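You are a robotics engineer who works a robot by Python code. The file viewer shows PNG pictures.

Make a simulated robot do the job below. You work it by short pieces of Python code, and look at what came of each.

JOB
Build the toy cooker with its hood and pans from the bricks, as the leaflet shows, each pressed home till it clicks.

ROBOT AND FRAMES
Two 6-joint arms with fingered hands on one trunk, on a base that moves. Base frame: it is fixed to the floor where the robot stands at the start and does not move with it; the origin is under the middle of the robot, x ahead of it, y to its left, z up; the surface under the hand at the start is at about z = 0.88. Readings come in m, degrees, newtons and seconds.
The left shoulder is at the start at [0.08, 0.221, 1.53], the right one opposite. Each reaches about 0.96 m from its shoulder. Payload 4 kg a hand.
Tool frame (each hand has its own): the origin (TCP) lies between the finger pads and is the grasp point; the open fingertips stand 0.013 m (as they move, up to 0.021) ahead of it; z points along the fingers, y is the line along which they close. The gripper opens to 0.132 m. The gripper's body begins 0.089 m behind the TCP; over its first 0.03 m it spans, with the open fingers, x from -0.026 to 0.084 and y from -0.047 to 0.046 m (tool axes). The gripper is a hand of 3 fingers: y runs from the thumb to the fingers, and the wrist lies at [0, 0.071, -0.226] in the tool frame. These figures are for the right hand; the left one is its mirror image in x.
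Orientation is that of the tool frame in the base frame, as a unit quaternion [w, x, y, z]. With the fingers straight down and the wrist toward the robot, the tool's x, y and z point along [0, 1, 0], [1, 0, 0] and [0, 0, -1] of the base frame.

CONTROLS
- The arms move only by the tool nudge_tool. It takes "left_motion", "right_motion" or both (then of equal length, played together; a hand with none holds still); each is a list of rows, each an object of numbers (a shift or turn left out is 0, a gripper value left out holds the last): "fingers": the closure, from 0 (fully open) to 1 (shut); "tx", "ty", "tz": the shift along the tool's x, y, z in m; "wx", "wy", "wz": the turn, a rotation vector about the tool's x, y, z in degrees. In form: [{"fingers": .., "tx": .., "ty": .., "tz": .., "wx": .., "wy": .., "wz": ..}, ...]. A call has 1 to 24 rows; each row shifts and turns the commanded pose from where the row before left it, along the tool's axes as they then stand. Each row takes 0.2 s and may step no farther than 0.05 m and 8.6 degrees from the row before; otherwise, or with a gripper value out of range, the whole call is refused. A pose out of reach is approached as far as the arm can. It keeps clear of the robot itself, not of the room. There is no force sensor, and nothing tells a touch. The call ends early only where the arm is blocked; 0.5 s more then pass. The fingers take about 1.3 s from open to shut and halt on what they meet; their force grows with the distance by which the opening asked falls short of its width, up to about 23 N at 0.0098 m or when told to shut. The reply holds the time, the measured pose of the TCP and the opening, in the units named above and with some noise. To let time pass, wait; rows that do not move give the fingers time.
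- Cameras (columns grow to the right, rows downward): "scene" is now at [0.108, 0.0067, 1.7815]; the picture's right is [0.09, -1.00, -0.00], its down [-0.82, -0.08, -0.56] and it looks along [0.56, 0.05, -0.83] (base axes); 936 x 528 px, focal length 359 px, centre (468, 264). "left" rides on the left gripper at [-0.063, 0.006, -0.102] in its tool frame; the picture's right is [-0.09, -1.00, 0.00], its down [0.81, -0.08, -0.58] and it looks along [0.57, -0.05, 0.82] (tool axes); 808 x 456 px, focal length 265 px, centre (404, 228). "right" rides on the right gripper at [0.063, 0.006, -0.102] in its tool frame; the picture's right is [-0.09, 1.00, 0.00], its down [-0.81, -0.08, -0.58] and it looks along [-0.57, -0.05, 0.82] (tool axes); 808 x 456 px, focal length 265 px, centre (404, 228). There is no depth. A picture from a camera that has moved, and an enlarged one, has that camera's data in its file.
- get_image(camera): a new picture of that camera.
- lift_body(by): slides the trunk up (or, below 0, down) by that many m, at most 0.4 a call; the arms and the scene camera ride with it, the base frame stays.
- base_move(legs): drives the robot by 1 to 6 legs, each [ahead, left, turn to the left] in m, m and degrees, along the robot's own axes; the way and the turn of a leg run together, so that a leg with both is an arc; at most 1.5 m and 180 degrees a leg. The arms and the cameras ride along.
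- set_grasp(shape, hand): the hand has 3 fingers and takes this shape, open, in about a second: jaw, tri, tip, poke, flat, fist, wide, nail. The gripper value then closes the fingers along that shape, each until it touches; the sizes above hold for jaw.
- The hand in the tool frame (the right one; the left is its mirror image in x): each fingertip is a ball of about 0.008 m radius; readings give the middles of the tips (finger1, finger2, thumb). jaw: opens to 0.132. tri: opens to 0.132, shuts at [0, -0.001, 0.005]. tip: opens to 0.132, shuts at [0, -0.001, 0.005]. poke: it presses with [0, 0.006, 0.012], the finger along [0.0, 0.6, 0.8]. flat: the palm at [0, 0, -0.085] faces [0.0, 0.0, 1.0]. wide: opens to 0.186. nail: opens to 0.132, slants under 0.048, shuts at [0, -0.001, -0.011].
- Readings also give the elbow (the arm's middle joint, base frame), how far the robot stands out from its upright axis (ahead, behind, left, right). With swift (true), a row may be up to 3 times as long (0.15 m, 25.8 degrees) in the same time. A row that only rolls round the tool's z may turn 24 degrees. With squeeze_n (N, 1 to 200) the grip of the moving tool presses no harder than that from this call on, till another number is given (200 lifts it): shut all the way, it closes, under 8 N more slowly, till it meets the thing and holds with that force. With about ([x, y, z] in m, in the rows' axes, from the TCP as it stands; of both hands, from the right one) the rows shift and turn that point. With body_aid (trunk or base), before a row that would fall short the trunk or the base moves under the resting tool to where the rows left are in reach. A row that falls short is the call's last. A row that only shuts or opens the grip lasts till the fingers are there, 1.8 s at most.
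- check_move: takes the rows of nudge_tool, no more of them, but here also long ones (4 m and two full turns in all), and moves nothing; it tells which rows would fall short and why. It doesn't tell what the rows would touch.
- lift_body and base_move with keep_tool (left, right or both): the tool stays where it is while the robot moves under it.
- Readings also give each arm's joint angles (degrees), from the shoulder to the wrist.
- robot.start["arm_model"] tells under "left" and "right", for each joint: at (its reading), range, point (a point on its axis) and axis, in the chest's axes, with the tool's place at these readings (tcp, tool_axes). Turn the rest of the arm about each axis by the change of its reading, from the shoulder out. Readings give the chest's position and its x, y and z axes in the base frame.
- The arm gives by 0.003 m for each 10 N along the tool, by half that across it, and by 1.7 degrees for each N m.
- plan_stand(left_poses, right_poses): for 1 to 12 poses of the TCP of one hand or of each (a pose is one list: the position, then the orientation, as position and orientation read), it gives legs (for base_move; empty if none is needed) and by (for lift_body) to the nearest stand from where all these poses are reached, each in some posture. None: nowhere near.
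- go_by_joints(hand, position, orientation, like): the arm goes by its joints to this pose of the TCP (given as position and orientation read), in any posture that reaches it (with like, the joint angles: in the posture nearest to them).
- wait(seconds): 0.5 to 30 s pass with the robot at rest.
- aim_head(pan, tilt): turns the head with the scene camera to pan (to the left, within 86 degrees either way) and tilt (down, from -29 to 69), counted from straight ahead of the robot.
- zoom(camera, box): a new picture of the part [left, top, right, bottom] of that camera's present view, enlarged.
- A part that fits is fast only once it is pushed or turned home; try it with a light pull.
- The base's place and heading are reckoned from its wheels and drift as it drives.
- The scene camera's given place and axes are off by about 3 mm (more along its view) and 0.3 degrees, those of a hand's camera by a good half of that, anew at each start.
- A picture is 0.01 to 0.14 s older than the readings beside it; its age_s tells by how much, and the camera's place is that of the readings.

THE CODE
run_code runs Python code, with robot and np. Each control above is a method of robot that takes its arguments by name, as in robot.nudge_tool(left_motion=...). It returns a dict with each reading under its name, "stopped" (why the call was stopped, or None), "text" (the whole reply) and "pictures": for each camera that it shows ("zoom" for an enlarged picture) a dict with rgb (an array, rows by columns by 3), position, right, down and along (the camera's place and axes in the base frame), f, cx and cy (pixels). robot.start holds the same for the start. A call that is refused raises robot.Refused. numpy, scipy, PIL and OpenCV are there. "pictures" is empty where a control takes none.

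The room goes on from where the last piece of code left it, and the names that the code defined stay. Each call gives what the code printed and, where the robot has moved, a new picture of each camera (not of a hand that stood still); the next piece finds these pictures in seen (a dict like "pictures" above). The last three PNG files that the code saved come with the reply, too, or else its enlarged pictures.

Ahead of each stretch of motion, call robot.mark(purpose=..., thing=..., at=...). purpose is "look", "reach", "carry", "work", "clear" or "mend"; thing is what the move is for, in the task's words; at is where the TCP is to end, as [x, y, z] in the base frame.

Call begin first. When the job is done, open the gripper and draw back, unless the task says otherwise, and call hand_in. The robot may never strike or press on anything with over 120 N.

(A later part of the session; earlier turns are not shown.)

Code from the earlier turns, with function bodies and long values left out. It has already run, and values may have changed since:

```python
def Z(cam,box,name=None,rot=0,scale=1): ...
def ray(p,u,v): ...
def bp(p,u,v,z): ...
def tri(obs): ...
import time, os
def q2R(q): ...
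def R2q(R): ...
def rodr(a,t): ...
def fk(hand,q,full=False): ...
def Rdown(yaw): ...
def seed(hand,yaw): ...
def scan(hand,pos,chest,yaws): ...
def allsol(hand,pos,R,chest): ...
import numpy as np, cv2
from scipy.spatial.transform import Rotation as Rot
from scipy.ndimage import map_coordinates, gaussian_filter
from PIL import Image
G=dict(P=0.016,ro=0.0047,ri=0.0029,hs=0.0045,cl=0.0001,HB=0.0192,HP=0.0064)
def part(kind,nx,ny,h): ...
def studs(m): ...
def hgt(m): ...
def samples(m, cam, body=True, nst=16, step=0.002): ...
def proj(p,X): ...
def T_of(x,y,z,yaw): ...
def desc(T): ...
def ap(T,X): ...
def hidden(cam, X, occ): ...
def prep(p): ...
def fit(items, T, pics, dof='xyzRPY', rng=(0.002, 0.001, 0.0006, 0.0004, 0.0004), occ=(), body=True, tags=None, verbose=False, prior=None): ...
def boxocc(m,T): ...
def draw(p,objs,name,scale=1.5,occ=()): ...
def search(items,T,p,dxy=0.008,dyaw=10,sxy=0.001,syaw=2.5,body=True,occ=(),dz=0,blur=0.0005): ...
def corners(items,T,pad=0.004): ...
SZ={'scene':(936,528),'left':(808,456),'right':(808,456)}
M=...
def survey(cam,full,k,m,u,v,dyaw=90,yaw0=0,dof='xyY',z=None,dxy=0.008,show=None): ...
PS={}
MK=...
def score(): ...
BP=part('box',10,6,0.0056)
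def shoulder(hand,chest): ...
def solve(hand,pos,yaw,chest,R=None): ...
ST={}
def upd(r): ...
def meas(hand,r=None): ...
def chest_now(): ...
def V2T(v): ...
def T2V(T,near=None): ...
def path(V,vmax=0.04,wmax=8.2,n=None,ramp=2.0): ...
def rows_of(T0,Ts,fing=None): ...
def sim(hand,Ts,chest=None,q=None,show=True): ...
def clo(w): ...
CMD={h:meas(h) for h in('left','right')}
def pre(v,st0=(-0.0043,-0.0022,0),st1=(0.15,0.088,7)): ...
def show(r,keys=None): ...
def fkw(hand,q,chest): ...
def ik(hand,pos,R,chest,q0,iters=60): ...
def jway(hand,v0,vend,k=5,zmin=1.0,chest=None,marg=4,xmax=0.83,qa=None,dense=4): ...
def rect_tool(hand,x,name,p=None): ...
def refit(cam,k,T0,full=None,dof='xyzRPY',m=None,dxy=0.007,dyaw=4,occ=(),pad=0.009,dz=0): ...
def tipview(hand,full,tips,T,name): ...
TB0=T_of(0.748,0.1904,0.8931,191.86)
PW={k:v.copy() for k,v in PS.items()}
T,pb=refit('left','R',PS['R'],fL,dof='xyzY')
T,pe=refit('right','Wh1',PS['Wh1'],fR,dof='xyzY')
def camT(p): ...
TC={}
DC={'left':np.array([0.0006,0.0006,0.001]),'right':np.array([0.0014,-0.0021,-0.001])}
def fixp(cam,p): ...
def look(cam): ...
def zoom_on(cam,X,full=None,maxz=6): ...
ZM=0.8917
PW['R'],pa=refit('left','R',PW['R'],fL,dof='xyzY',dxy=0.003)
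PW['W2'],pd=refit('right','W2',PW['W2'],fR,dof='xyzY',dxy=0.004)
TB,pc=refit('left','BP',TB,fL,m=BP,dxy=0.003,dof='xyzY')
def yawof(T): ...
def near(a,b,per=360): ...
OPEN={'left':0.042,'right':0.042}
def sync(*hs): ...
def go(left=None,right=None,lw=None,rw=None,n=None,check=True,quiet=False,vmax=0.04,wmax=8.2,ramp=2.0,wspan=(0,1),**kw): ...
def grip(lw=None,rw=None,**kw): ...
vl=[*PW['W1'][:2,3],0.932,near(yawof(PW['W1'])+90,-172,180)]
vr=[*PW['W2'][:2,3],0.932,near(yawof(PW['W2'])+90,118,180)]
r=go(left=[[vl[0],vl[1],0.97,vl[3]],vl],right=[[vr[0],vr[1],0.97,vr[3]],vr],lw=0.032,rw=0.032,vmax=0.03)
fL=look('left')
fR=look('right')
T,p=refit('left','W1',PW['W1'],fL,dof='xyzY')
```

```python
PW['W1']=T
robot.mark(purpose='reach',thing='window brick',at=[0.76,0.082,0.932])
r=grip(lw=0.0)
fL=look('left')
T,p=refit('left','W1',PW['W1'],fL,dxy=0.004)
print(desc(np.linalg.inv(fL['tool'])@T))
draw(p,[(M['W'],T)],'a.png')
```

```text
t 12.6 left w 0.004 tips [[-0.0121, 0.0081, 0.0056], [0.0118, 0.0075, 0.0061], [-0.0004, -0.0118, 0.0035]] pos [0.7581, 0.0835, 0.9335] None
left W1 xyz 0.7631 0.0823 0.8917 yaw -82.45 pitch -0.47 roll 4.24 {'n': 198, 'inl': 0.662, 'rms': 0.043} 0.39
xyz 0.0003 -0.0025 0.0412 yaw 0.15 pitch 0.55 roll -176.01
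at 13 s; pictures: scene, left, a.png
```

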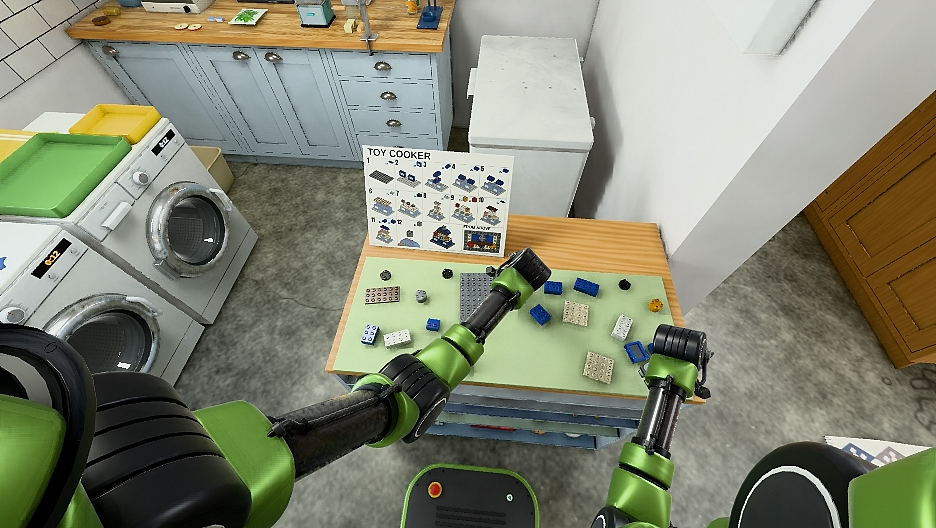

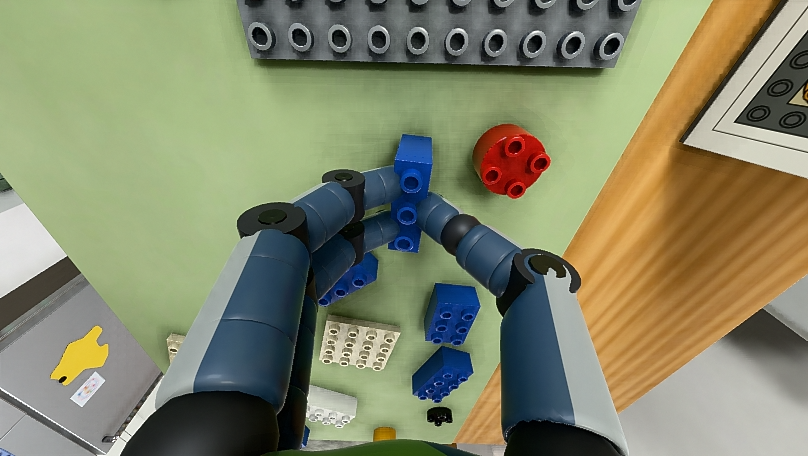

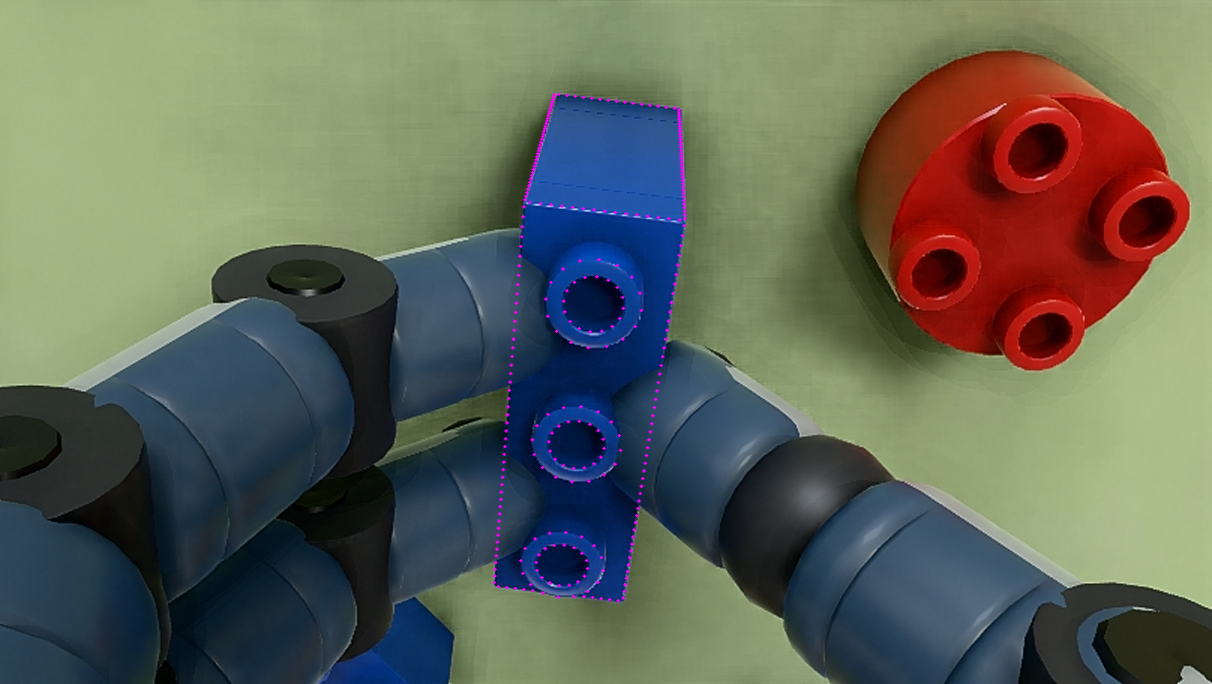

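```python
robot.mark(purpose='mend',thing='window brick',at=[0.76,0.082,0.932])
r=upd(robot.nudge_tool(left_motion=[{'fingers':1.0},{},{}],squeeze_n=5))
print(r['left_grip_width'],r['left_fingertips'],r['clock'])
fL=look('left')
T,p=refit('left','W1',PW['W1'],fL,dxy=0.004)
print(desc(np.linalg.inv(fL['tool'])@T))
draw(p,[(M['W'],T)],'a.png')
```

```text
0.0034 [[-0.0122, 0.009, 0.0064], [0.0118, 0.0083, 0.006], [-0.0006, -0.0138, 0.0039]] 13.9
left W1 xyz 0.7633 0.0825 0.8920 yaw -83.24 pitch -0.41 roll 4.68 {'n': 198, 'inl': 0.702, 'rms': 0.042} 0.39
xyz 0.0004 -0.0029 0.0410 yaw 0.94 pitch 0.51 roll -175.60
at 14 s; pictures: scene, a.png
```

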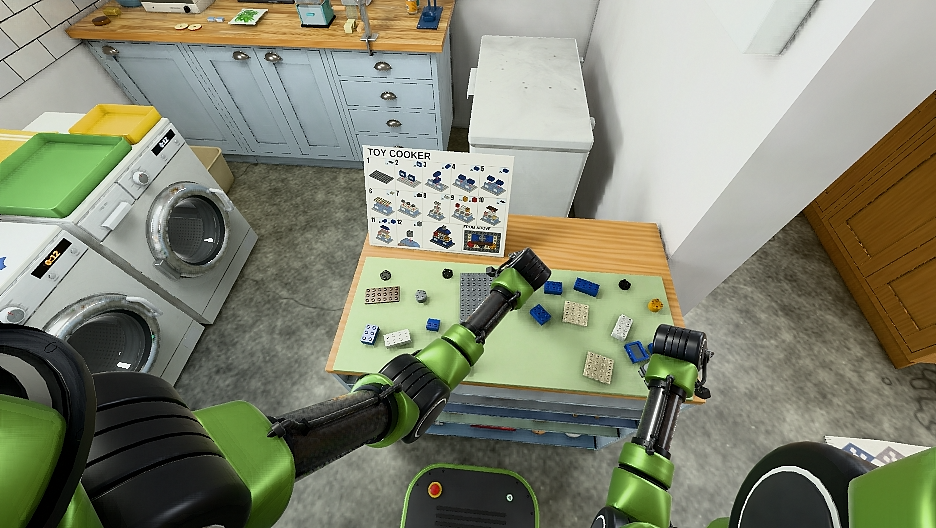

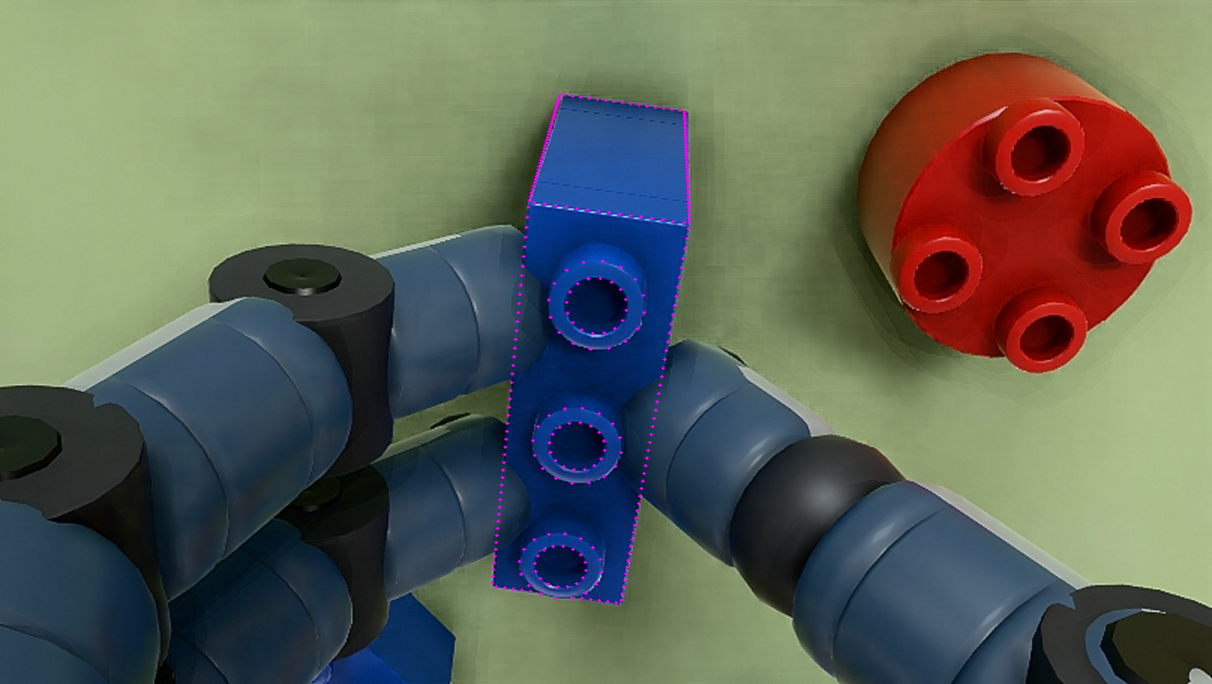

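```python
HBP=0.0056;HB=0.0192;HP=0.0064
def cell(u,v,z,yaw=0): return T_of((u-4.5)*0.016,(v-2.5)*0.016,HBP+z,yaw)
def tz(d): return T_of(0,0,d,0)
def level(T): return T_of(*T[:3,3],yawof(T))
TB=level(TB)
HELD={}
HELD['left']=np.linalg.inv(fL['tool'])@T
slot={'Wfar':cell(2,1,0),'Wnear':cell(7,1,0)}
def toolfor(hand,Tobj,yawnear,sym=180):
    best=None
    for k in range(int(360/sym)):
        Tt=Tobj@T_of(0,0,0,k*sym)@np.linalg.inv(HELD[hand]);v=T2V(Tt,yawnear)
        if best is None or abs(v[3]-yawnear)<abs(best[3]-yawnear): best=v
    return best
for s_ in slot:
    v=toolfor('left',TB@slot[s_]@tz(0.016),-78);print(s_,v.round(4),solve('left',v[:3],v[3],chest_now(),V2T(v)[:3,:3]))
v=toolfor('left',TB@slot['Wfar']@tz(0.016),-78)
c=T2V(CMD['left'],-172)
robot.mark(purpose='carry',thing='window brick',at=list(v[:3]))
way=[c+[0,0,0.022,0,0,0],np.r_[(c[:2]+v[:2])/2,0.985,(c[3:]+v[3:])/2],v+[0,0,0.014,0,0,0],v]
sim('left',path([c]+way))
r=go(left=way,vmax=0.02,squeeze_n=9)
print(r['left_fingertips'])
```

```text
Wfar [  0.7832   0.2175   0.9545 -77.3844  -4.4122  -0.3915] (array([-21.17404239,  40.16834727,  41.79373316, -31.33261384, -99.12982415, -63.50669185]), np.float64(15.870175846067724))
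Wnear [  0.7048   0.2013   0.9545 -77.3844  -4.4122  -0.3915] (array([ -24.96465448,   24.5248736 ,   68.18206643,  -31.783039  , -110.26921284,  -65.97293168]), np.float64(4.730787164662075))
left 14 margins [33, 38, 45, 42, 38, 34, 30, 26, 23, 20, 17, 14, 12, 15] end q [-21  40  42 -31 -99 -64]
 t 17.4 left 15 rows; meas [  0.7805   0.218    0.9558 -77.4716  -4.3434  -0.3614] err mm [-2.7  0.5  1.3] w 0.0037 chest z 1.5297
[[-0.0121, 0.0085, 0.0047], [0.0119, 0.0077, 0.0056], [0.0004, -0.0137, 0.0038]]
at 17 s; pictures: scene, left
```

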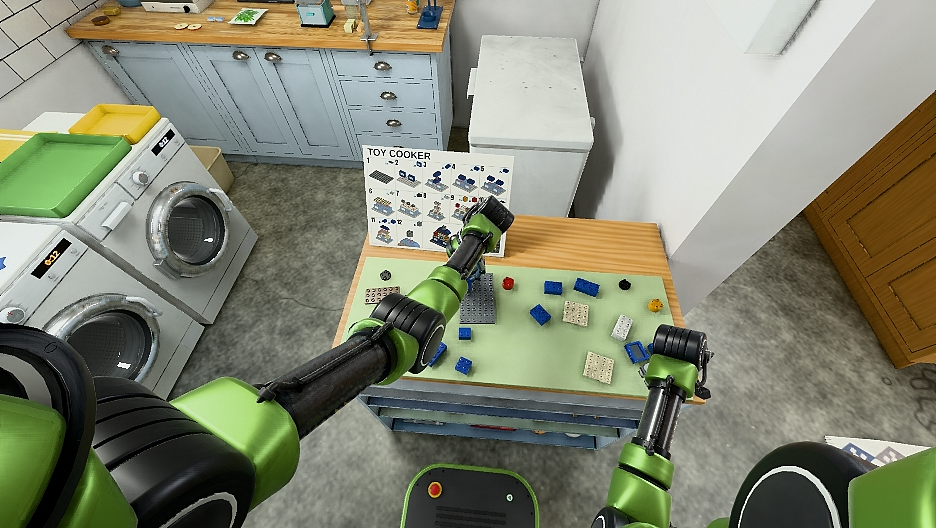

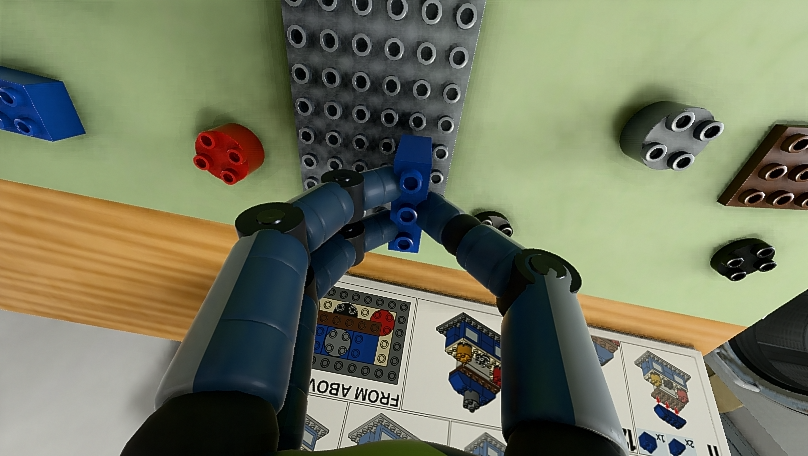

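```python
def fing_occ(hand,Tt,grow=0.0008):
    oc=[]
    for i,t in enumerate(ST[hand+'_fingertips']):
        x,y,z=t
        if i<2: P=[t,(x,y+0.014*(1-y/0.085)+0.001,z-0.017),(x,0.5*y+0.036,-0.046),(x,0.028,-0.095)];r0=0.008
        else: P=[t,(x,y-0.011*(1+y/0.085)-0.001,z-0.018),(x,0.5*y-0.04,-0.046),(x,-0.028,-0.095)];r0=0.009
        P=ap(Tt,np.array(P))
        for j,rr in enumerate((r0+grow,0.0115,0.013)): oc.append(('cap',P[j],P[j+1],rr))
    return oc
BUILT=[(BP,np.eye(4))]
def fit_struct(hand,full,occ,TB0,center=None,dxy=0.004,half=0.06):
    c=np.eye(4) if center is None else center
    X=corners(BUILT,TB0,0.003)
    p=zoom_on(hand,X,full)
    pics=[p]
    if center is not None:
        pics.append(zoom_on(hand,ap(TB0@center,[[x,y,z] for x in(-0.035,0.035) for y in (-0.03,0.03) for z in (0,0.005)]),full))
    T,s_=search(BUILT,TB0,p,dxy=dxy,dyaw=1,sxy=0.001,syaw=1,occ=occ,dz=0.002)
    T,info=fit(BUILT,T,pics,occ=occ,rng=(0.001,0.0006,0.0004,0.0003))
    return T,info,pics
def fit_part(hand,full,m,T0,occ,dxy=0.002,dyaw=2,dz=0.001):
    p=zoom_on(hand,corners(m,T0,0.005),full)
    if dxy: T0,s_=search(m,T0,p,dxy=dxy,dyaw=dyaw,sxy=0.0007,syaw=2,occ=occ,dz=dz)
    T,info=fit(m,T0,[p],occ=occ,rng=(0.0012,0.0008,0.0005,0.0004,0.0003,0.0003))
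    return T,info,p
def rel(T,Ts,sym=180):
    D=np.linalg.inv(Ts)@T;y=yawof(D);k=round(y/sym);D=D@T_of(0,0,0,-k*sym);w=Rot.from_matrix(D[:3,:3]).as_rotvec(degrees=True)
    return np.r_[D[:3,3]*1000,w]
LAST={}
def align(hand,k,S,sym=180,held=True,T0=None,dxy=0.002,pic='a.png',dz=0.001,sdxy=0.004):
    global TB
    full=look(hand);Tt=full['tool'];m=M[MK[k]];oc=fing_occ(hand,Tt)
    if T0 is None: T0=Tt@HELD[hand] if held else TB@S
    Tb,ib,pics=fit_struct(hand,full,oc+[boxocc(dict(m,h=m['h']+0.003),T0)],TB,S,dxy=sdxy)
    if not held: T0=Tb@np.linalg.inv(TB)@T0
    T,ip,p=fit_part(hand,full,m,T0,oc+[boxocc(m2,Tb@T2) for m2,T2 in BUILT[1:]],dxy=dxy,dz=dz)
    if held:
        H=np.linalg.inv(Tt)@T;print(' in-hand change',rel(H,HELD[hand],360).round(2));HELD[hand]=H
    print(' struct',desc(Tb),'inl %.2f n %d'%(ib['inl'],ib['n']),'| part inl %.2f n %d'%(ip['inl'],ip['n']))
    e=rel(T,Tb@S,sym);print(' part vs slot: mm',e[:3].round(2),'deg',e[3:].round(2),'| tool',T2V(Tt).round(4))
    TB=Tb;LAST.update(T=T,Tt=Tt,e=e,full=full,p=p,pics=pics)
    if pic: draw(p,[(m,T),(BUILT,Tb)],pic,occ=oc)
    return e
e=align('left','W1',slot['Wfar'])
draw(LAST['pics'][0],[(BUILT,TB)],'b.png')
```

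```text
in-hand change [-0.13 -0.09  0.22  0.1   0.08  1.2 ]
 struct xyz 0.7506 0.1878 0.8913 yaw -168.24 pitch 0.10 roll -0.09 inl 0.93 n 1509 | part inl 0.88 n 170
 part vs slot: mm [ 4.14 -1.01 16.66] deg [-0.09 -0.15  1.08] | tool [  0.7807   0.2198   0.9545 -77.4321  -4.3266  -0.4042]
at 17 s; pictures: a.png, b.png
```

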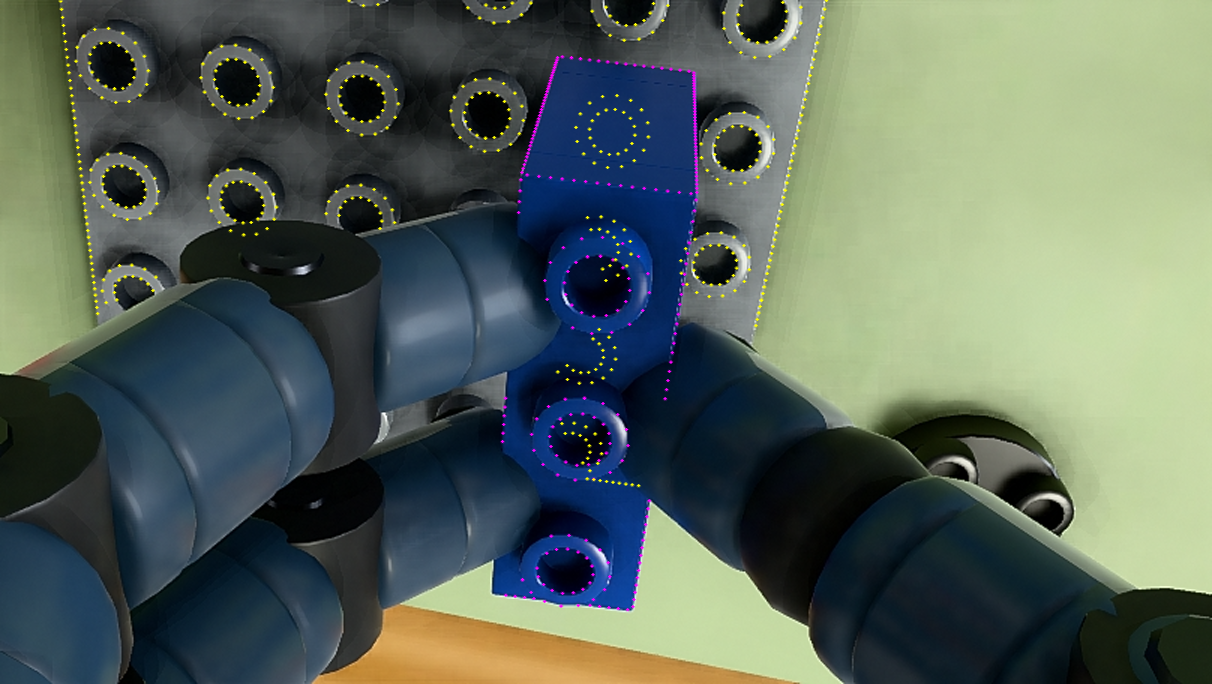

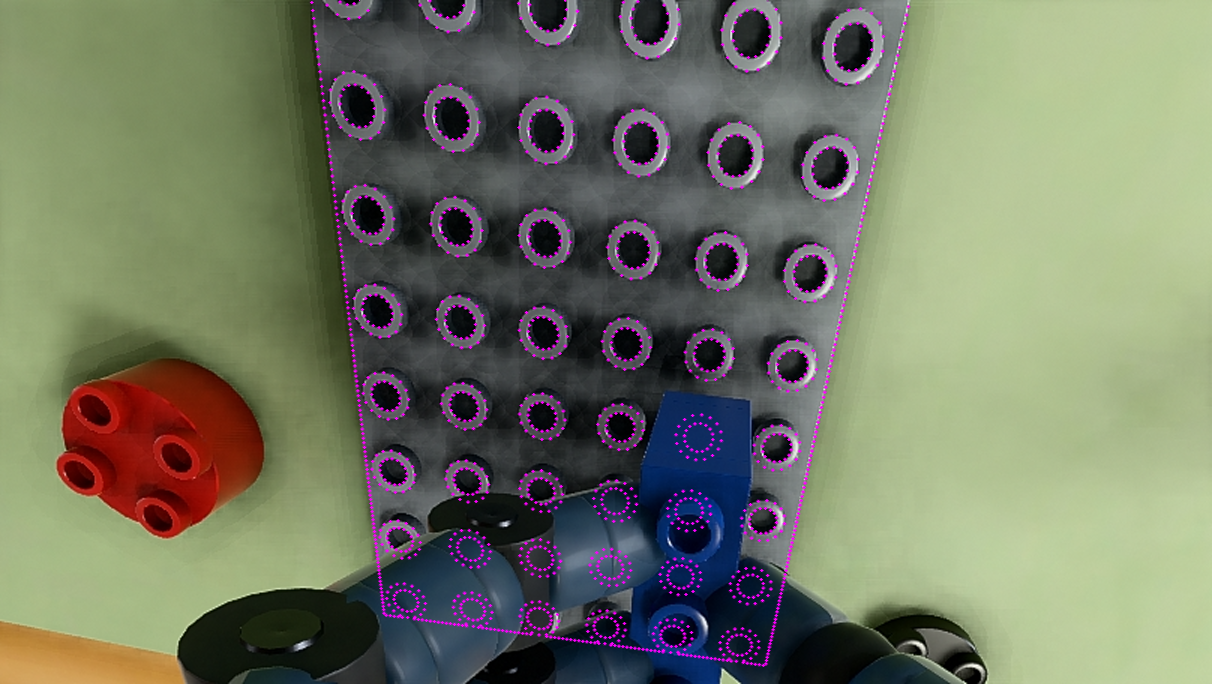

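```python
def goal_cmd(hand,S,h,sym=180,off=(0,0)):
    T=LAST['T'];Ts=TB@S;k=round(yawof(np.linalg.inv(Ts)@T)/sym)
    Tg=Ts@T_of(off[0],off[1],h,k*sym)
    return T2V(Tg@np.linalg.inv(T)@CMD[hand],T2V(CMD[hand])[3])
def mv(hand,way,w=None,**kw):
    return go(**{hand:way,hand[0]+'w':w},**kw)
v=goal_cmd('left',slot['Wfar'],0.0065)
r=mv('left',[v],vmax=0.008,check=False)
e=align('left','W1',slot['Wfar'])
```

```text
t 18.2 left 2 rows; meas [  0.7854   0.217    0.9466 -78.7386  -4.7925  -0.4725] err mm [-1.9 -0.4  2.3] w 0.0037 chest z 1.5318
 in-hand change [ 0.04  0.03 -0.13  0.07  0.06  0.07]
 struct xyz 0.7519 0.1869 0.8926 yaw -168.30 pitch 0.20 roll -0.08 inl 0.93 n 1382 | part inl 0.89 n 169
 part vs slot: mm [-0.74  0.52  7.26] deg [ 0.29 -0.36  0.01] | tool [  0.787    0.2187   0.9466 -78.6443  -4.7876  -0.3477]
at 18 s; pictures: scene, left, a.png
```

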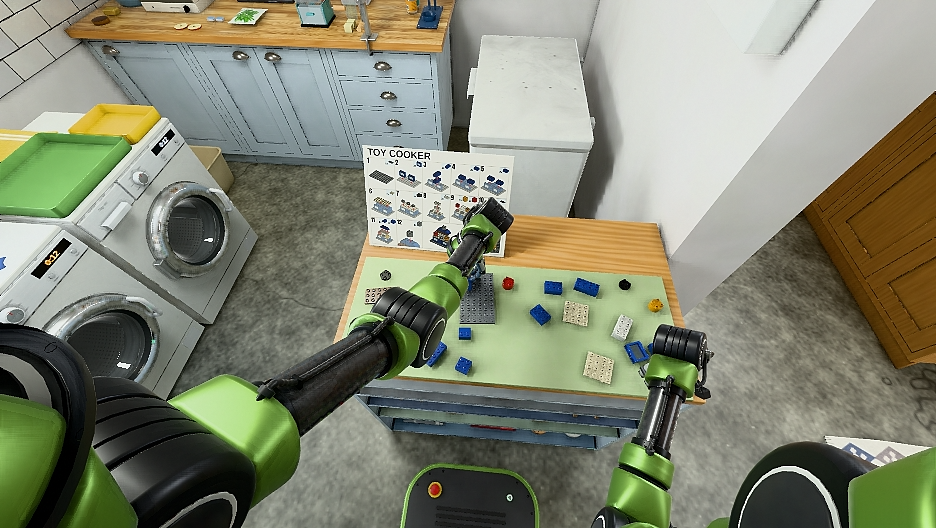

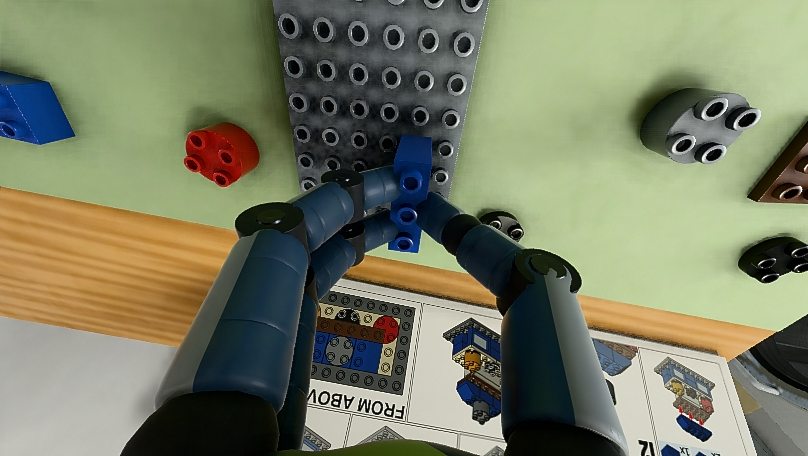

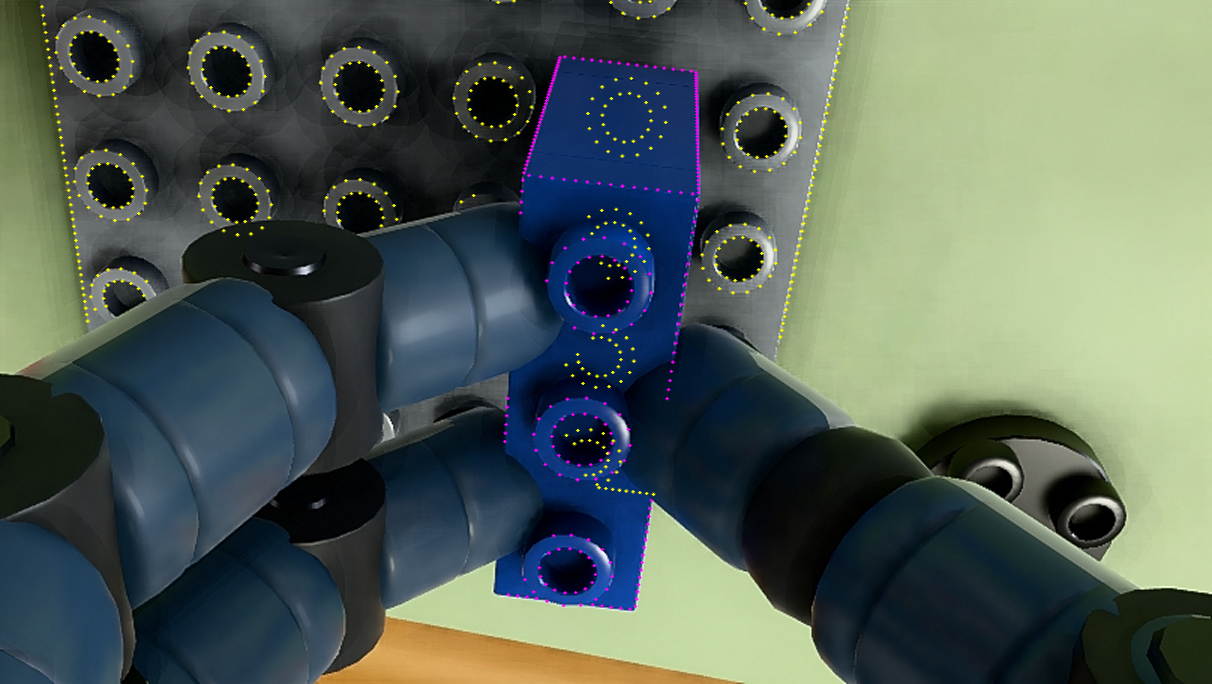

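```python
e=align('left','W1',slot['Wfar'],pic=None)
robot.mark(purpose='work',thing='window brick',at=[0.787,0.218,0.939])
v1=goal_cmd('left',slot['Wfar'],0.0058);v=goal_cmd('left',slot['Wfar'],0.002)
r=mv('left',[v1,v],n=3,check=False)
time.sleep(1.0)
e=align('left','W1',slot['Wfar'])
```

```text
in-hand change [ 0.04  0.   -0.12  0.    0.06  0.04]
 struct xyz 0.7519 0.1869 0.8926 yaw -168.30 pitch 0.19 roll -0.07 inl 0.92 n 1389 | part inl 0.86 n 169
 part vs slot: mm [-0.78  0.53  7.17] deg [ 0.27 -0.41  0.04] | tool [  0.787    0.2187   0.9466 -78.6443  -4.7876  -0.3477]
 t 19.6 left 3 rows; meas [  0.7851   0.2178   0.9403 -78.6245  -4.1875  -0.7628] err mm [-1.1  0.3  1.2] w 0.004 chest z 1.5318
 in-hand change [-0.38 -1.22 -0.03 -2.08  0.48 -0.67]
 struct xyz 0.7515 0.1869 0.8917 yaw -168.62 pitch 0.14 roll -0.14 inl 0.92 n 1359 | part inl 0.89 n 175
 part vs slot: mm [-0.12  0.23  1.75] deg [ 1.85 -0.43 -0.32] | tool [  0.786    0.2195   0.9403 -78.6791  -4.1488  -0.6301]
at 20 s; pictures: scene, left, a.png
```

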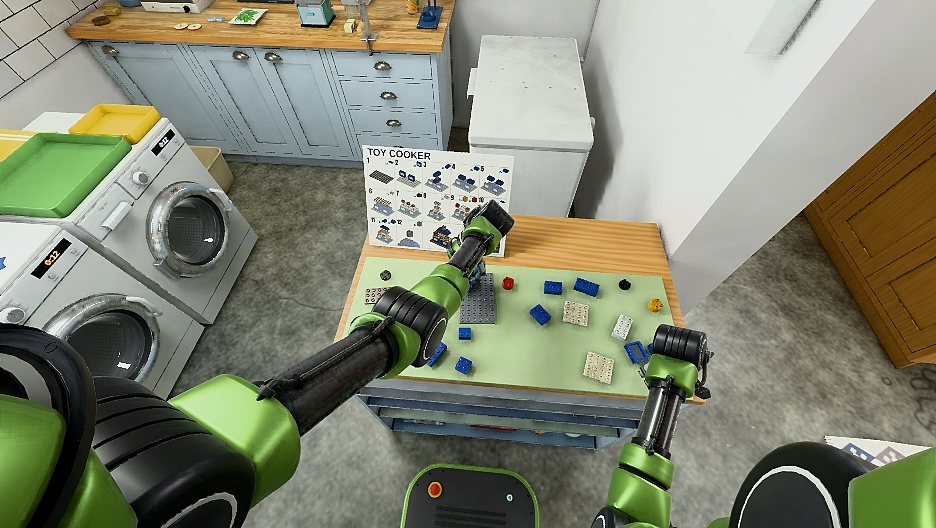

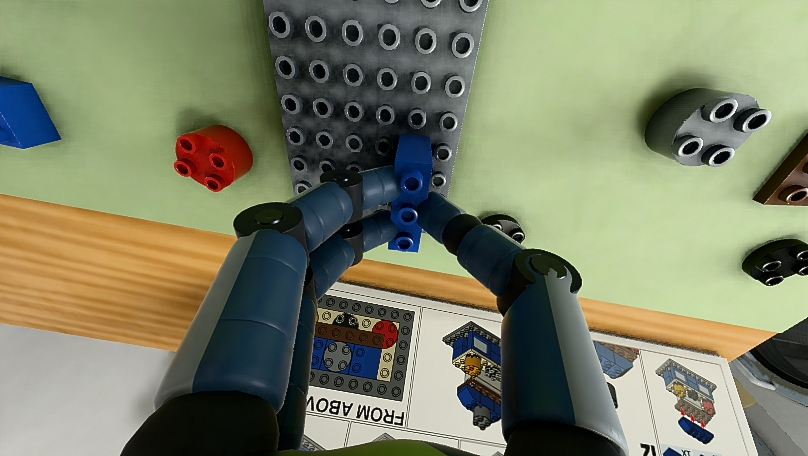

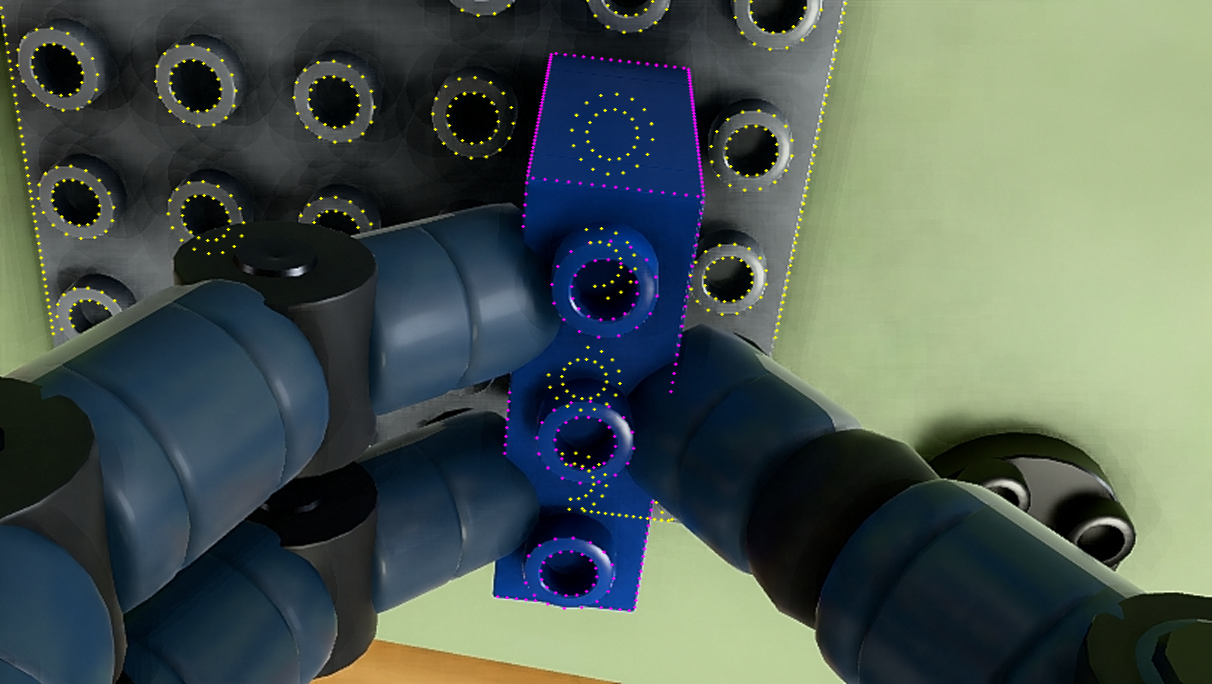

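```python
def shift(hand,du,dv,dz):
    v=T2V(CMD[hand]);v[:3]+=level(TB)[:3,:3]@np.array([du,dv,dz]);return v
r=mv('left',[shift('left',0.0002,0.0008,-0.0045)],n=3,check=False)
print(r['left_fingertips'])
time.sleep(0.5)
e=align('left','W1',slot['Wfar'],dz=0.003)
```

```text
t 20.5 left 3 rows; meas [  0.785    0.2156   0.9387 -78.6245  -4.1762  -0.8769] err mm [-1.2 -1.1  4.1] w 0.0045 chest z 1.53
[[-0.0119, 0.0094, 0.0049], [0.0114, 0.0106, 0.007], [0.0004, -0.0123, 0.0041]]
 in-hand change [ 1.37  0.44  0.25  1.63 -0.61  0.04]
 struct xyz 0.7528 0.1870 0.8909 yaw -168.91 pitch 0.16 roll -0.11 inl 0.91 n 1348 | part inl 0.91 n 176
 part vs slot: mm [-0.4   0.02 -0.22] deg [ 0.28  0.2  -0.05] | tool [  0.7864   0.2191   0.9373 -78.7426  -4.2355  -0.6715]
at 24 s; pictures: scene, a.png
```

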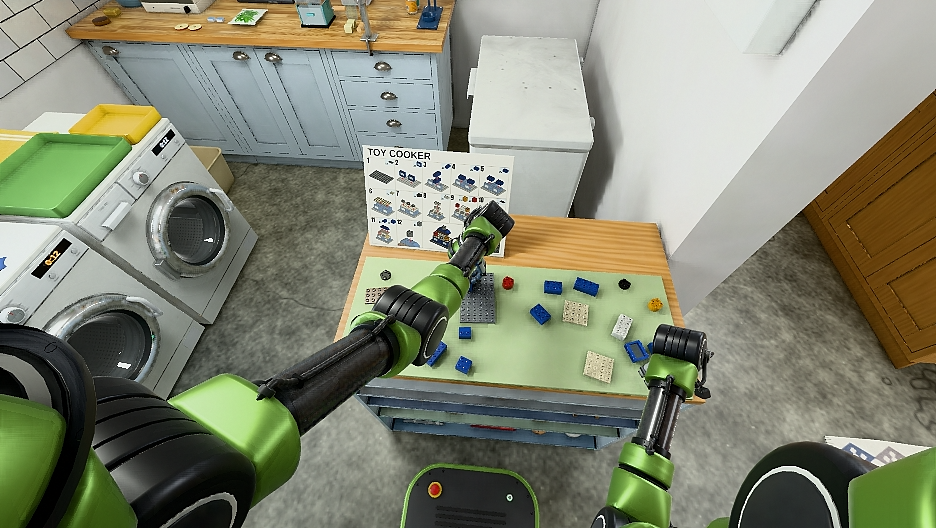

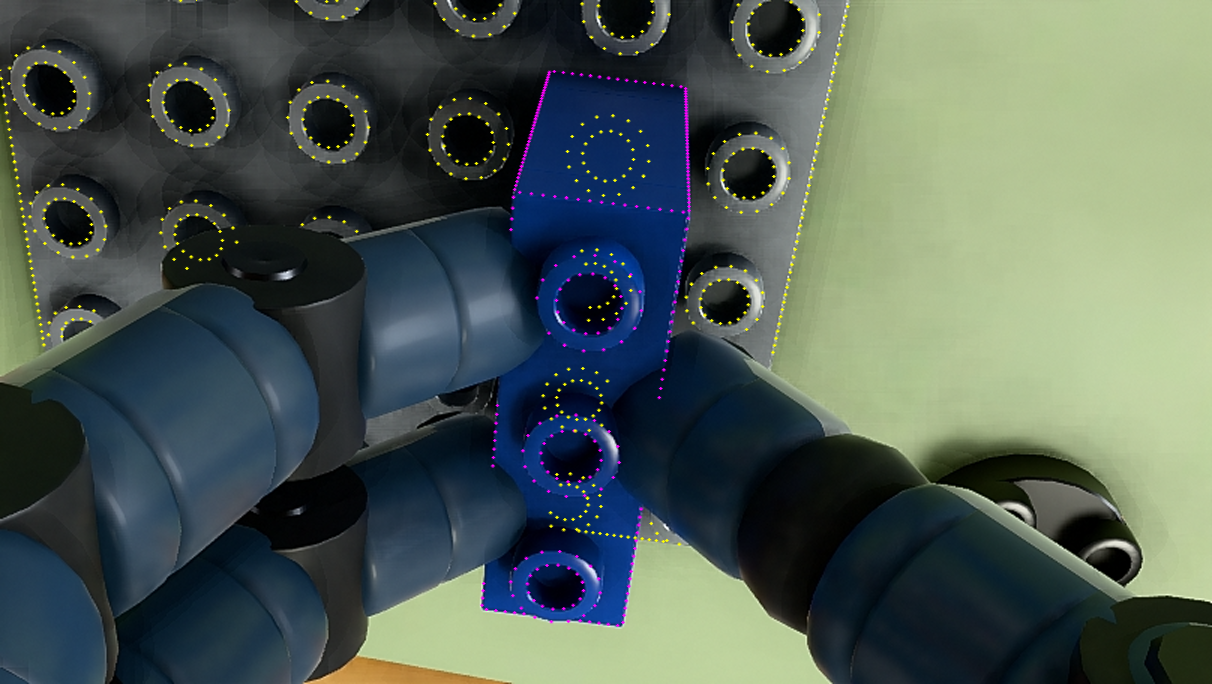

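```python
TBseat=TB.copy()
r=mv('left',[shift('left',0,0,0.0055)],n=2,check=False)
time.sleep(0.5)
e=align('left','W1',slot['Wfar'],dz=0.003)
```

```text
t 28.2 left 2 rows; meas [  0.7839   0.2182   0.9464 -78.6245  -4.1762  -0.8769] err mm [-2.3  1.5  6.3] w 0.0037 chest z 1.5301
 in-hand change [ 0.3   0.89 -9.26  0.16  0.23  0.81]
 struct xyz 0.7519 0.1869 0.8918 yaw -168.35 pitch 0.26 roll -0.11 inl 0.91 n 1412 | part inl 0.75 n 110
 part vs slot: mm [-0.97  0.   -0.11] deg [0.08 0.11 0.27] | tool [  0.7854   0.2185   0.9476 -78.6772  -4.1352  -0.9118]
at 32 s; pictures: scene, left, a.png
```

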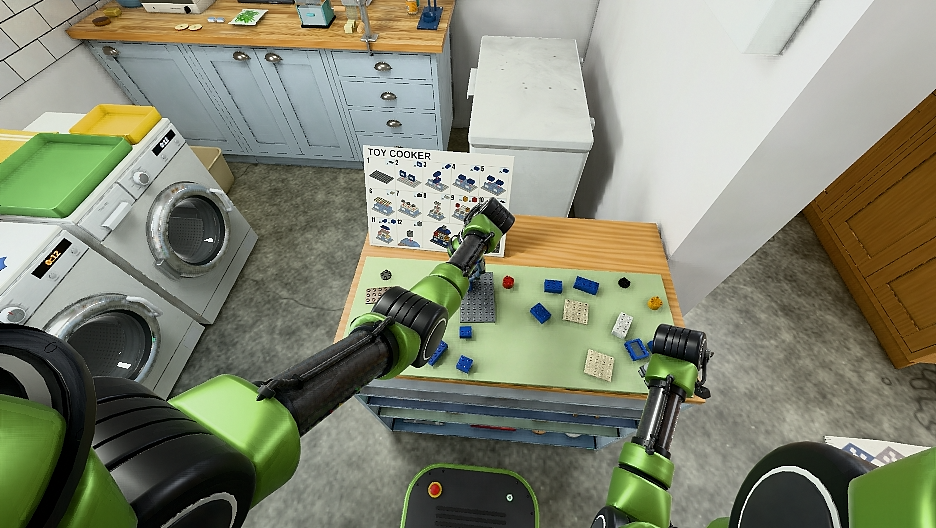

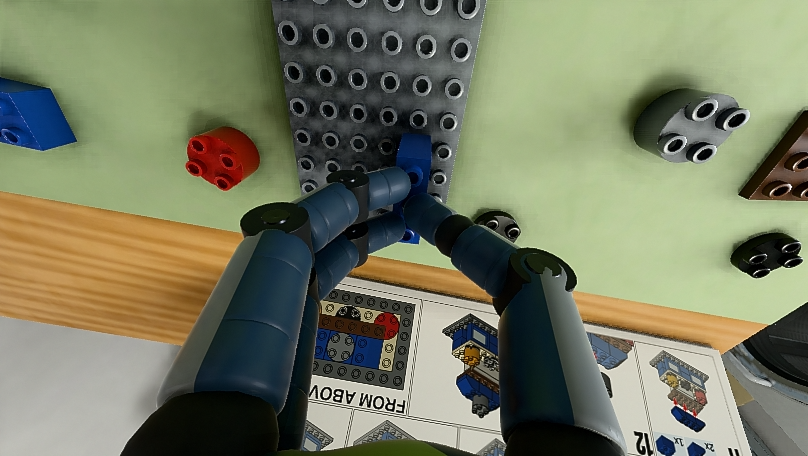

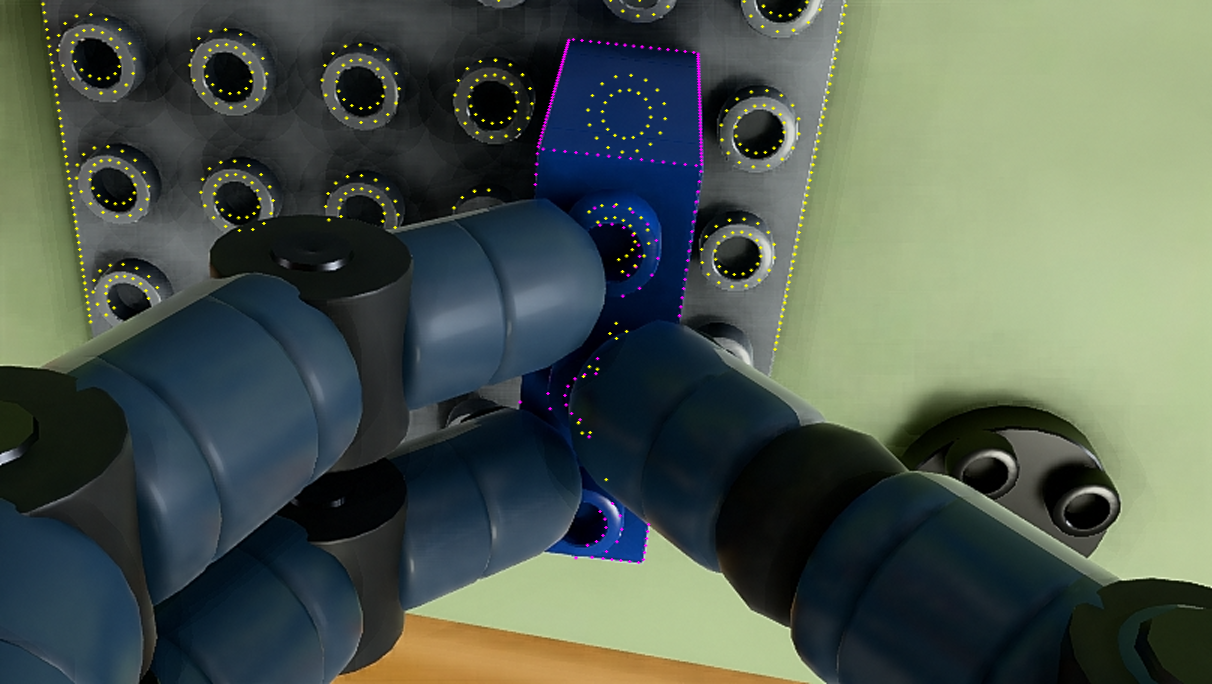

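```python
print(r['text'])
fR=look('right');fS=look('scene')
Tw=TB@slot['Wfar']
p=zoom_on('right',corners(M['W'],Tw,0.02),fR);Image.fromarray(p['rgb']).resize((1616,912),Image.LANCZOS).save('a.png')
p=zoom_on('scene',corners(M['W'],Tw,0.02),fS);Image.fromarray(p['rgb']).save('b.png')
```

```text
clock: 28.2
left_position: [0.7839, 0.2182, 0.9464]
left_orientation: [0.037, 0.994, 0.099, 0.004]
left_grip_width: 0.0037
left_shape: jaw
left_fingertips: [[-0.0118, 0.0075, 0.004], [0.0124, 0.0064, 0.0052], [0.0, -0.0096, 0.0028]]
left_joint angles: [-21.6, 39.1, 0.0, 42.6, -32.0, -97.9, -63.7]
left_elbow: [0.4681, 0.2521, 1.2609]
right_position: [0.6104, -0.2761, 0.9344]
right_orientation: [0.001, -0.243, 0.97, -0.001]
right_grip_width: 0.0331
right_shape: jaw
right_fingertips: [[0.0113, 0.0239, 0.0052], [-0.0117, 0.0245, 0.0052], [0.0008, -0.0249, 0.0036]]
right_joint angles: [23.5, -8.9, 0.0, 106.4, -29.0, -69.2, -131.5]
right_elbow: [0.243, -0.1148, 1.1559]
left joints allow a turn about the tool's z of: [100.0, -30.0]
trunk travel left (down, up): [-0.783, 0.057]
robot x, y, heading: [0.1602, 0.0862, 6.6]
stands out: [0.691, 0.29, 0.312, 0.482]
chest position: [0.1618, 0.0874, 1.5301]
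chest axes: [[0.9932, 0.1168, -0.0012], [-0.1168, 0.9932, 0.001], [0.0013, -0.0008, 1.0]]
head pan, tilt: [5.2, 55.7]
at 38 s; pictures: a.png, b.png
```

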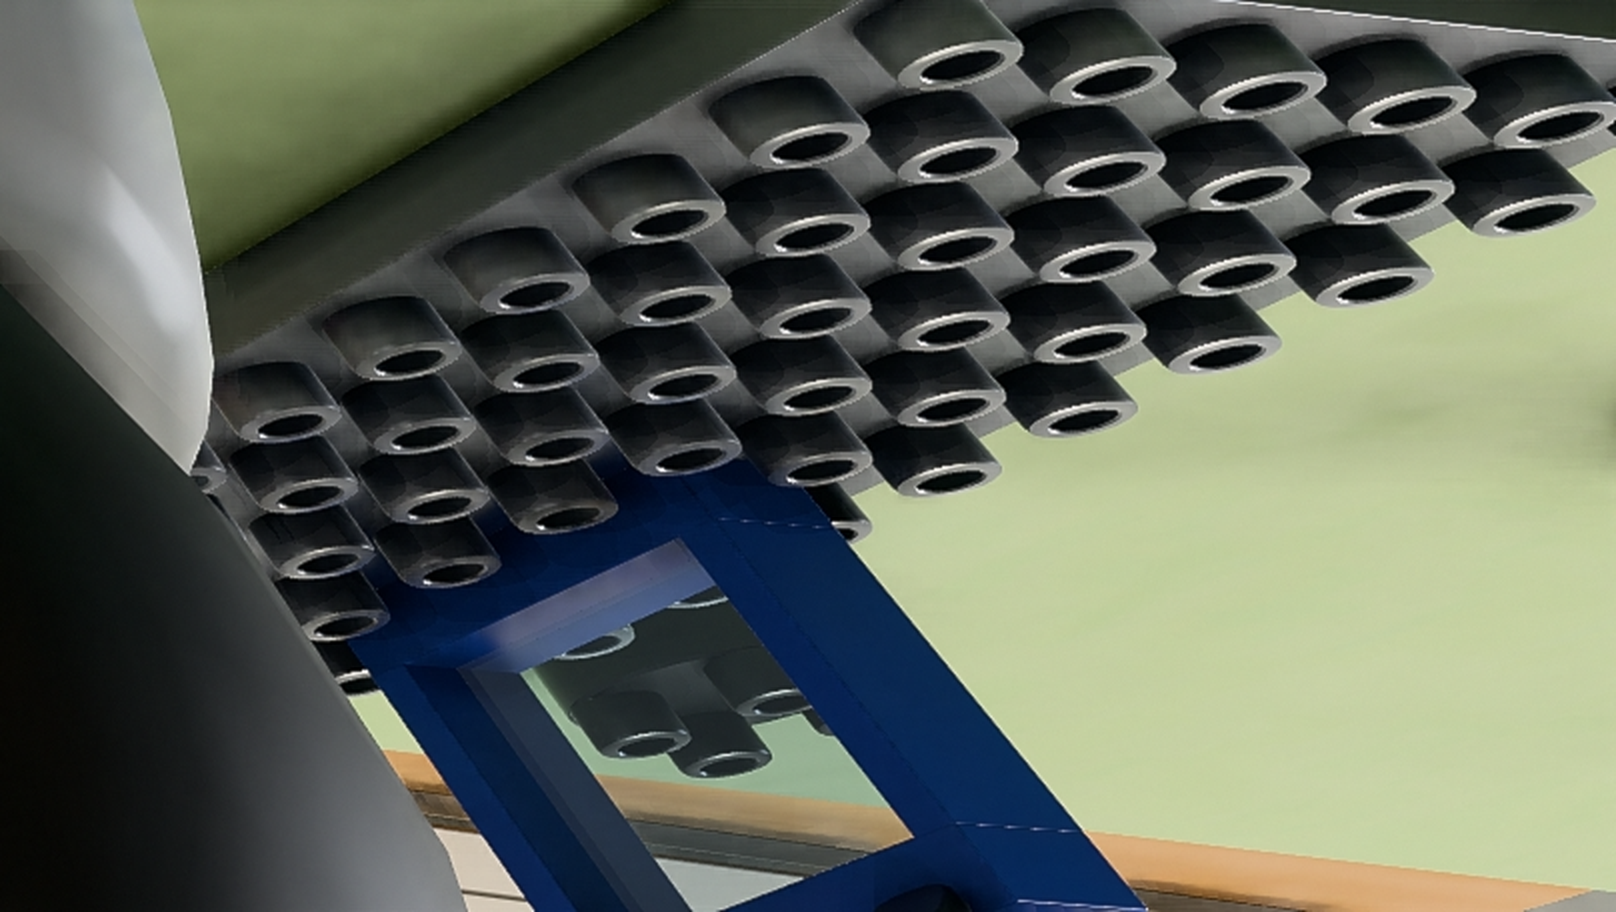

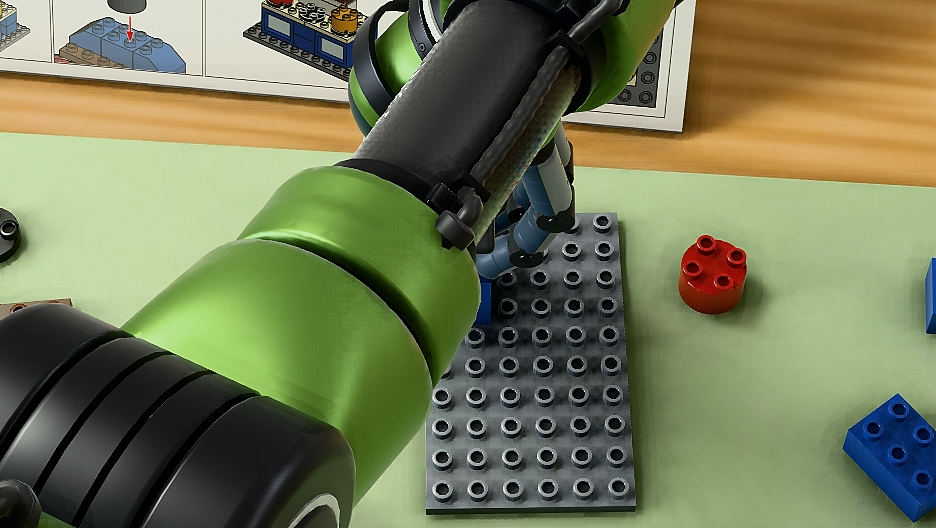

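```python
BUILT.append((M['W'],slot['Wfar']))
PW['B24a']=T_of(0.5635,0.2612,ZM,-25.6)
def gpose(Tobj,yaw,h,dx=0.0,dy=0.0):
    # TCP for ball centres h above the part's bottom; dx,dy: TCP offset in tool axes
    R=Rdown(yaw);p=Tobj[:3,3]+R[:,0]*dx+R[:,1]*dy
    return np.array([p[0],p[1],ZM+h+0.005,yaw,0,0])
vg=gpose(PW['B24a'],-115.6,0.013,dx=0.0105)
c=T2V(CMD['left'],-78)
robot.mark(purpose='clear',thing='window brick',at=[c[0],c[1],0.975])
r=mv('left',[c+[0,0,0.032,0,0,0]],vmax=0.012,check=False,squeeze_n=12)
OPEN['left']=0.0
def check_struct(hand,pic='a.png',dxy=0.004):
    global TB
    full=look(hand);oc=fing_occ(hand,full['tool'])
    TB,ib,pics=fit_struct(hand,full,oc,TB,None,dxy=dxy);print(' struct',desc(TB),'inl %.2f n %d'%(ib['inl'],ib['n']))
    if pic: draw(pics[0],[(BUILT,TB)],pic,occ=oc)
    return full,oc
e=align('left','W1',slot['Wfar'],held=False)
```

```text
t 39.4 left 4 rows; meas [  0.7846   0.216    0.9715 -78.6245  -4.1875  -0.7628] err mm [-1.6 -0.7 -0.6] w 0.0001 chest z 1.5293
 struct xyz 0.7567 0.1830 0.8935 yaw -166.69 pitch 0.88 roll -1.00 inl 0.18 n 1857 | part inl 0.52 n 60
 part vs slot: mm [ 0.56  0.4  -5.16] deg [ 1.55 -4.96 -5.41] | tool [  0.7851   0.2173   0.9726 -78.6472  -4.2052  -0.6406]
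at 39 s; pictures: scene, left, a.png
```

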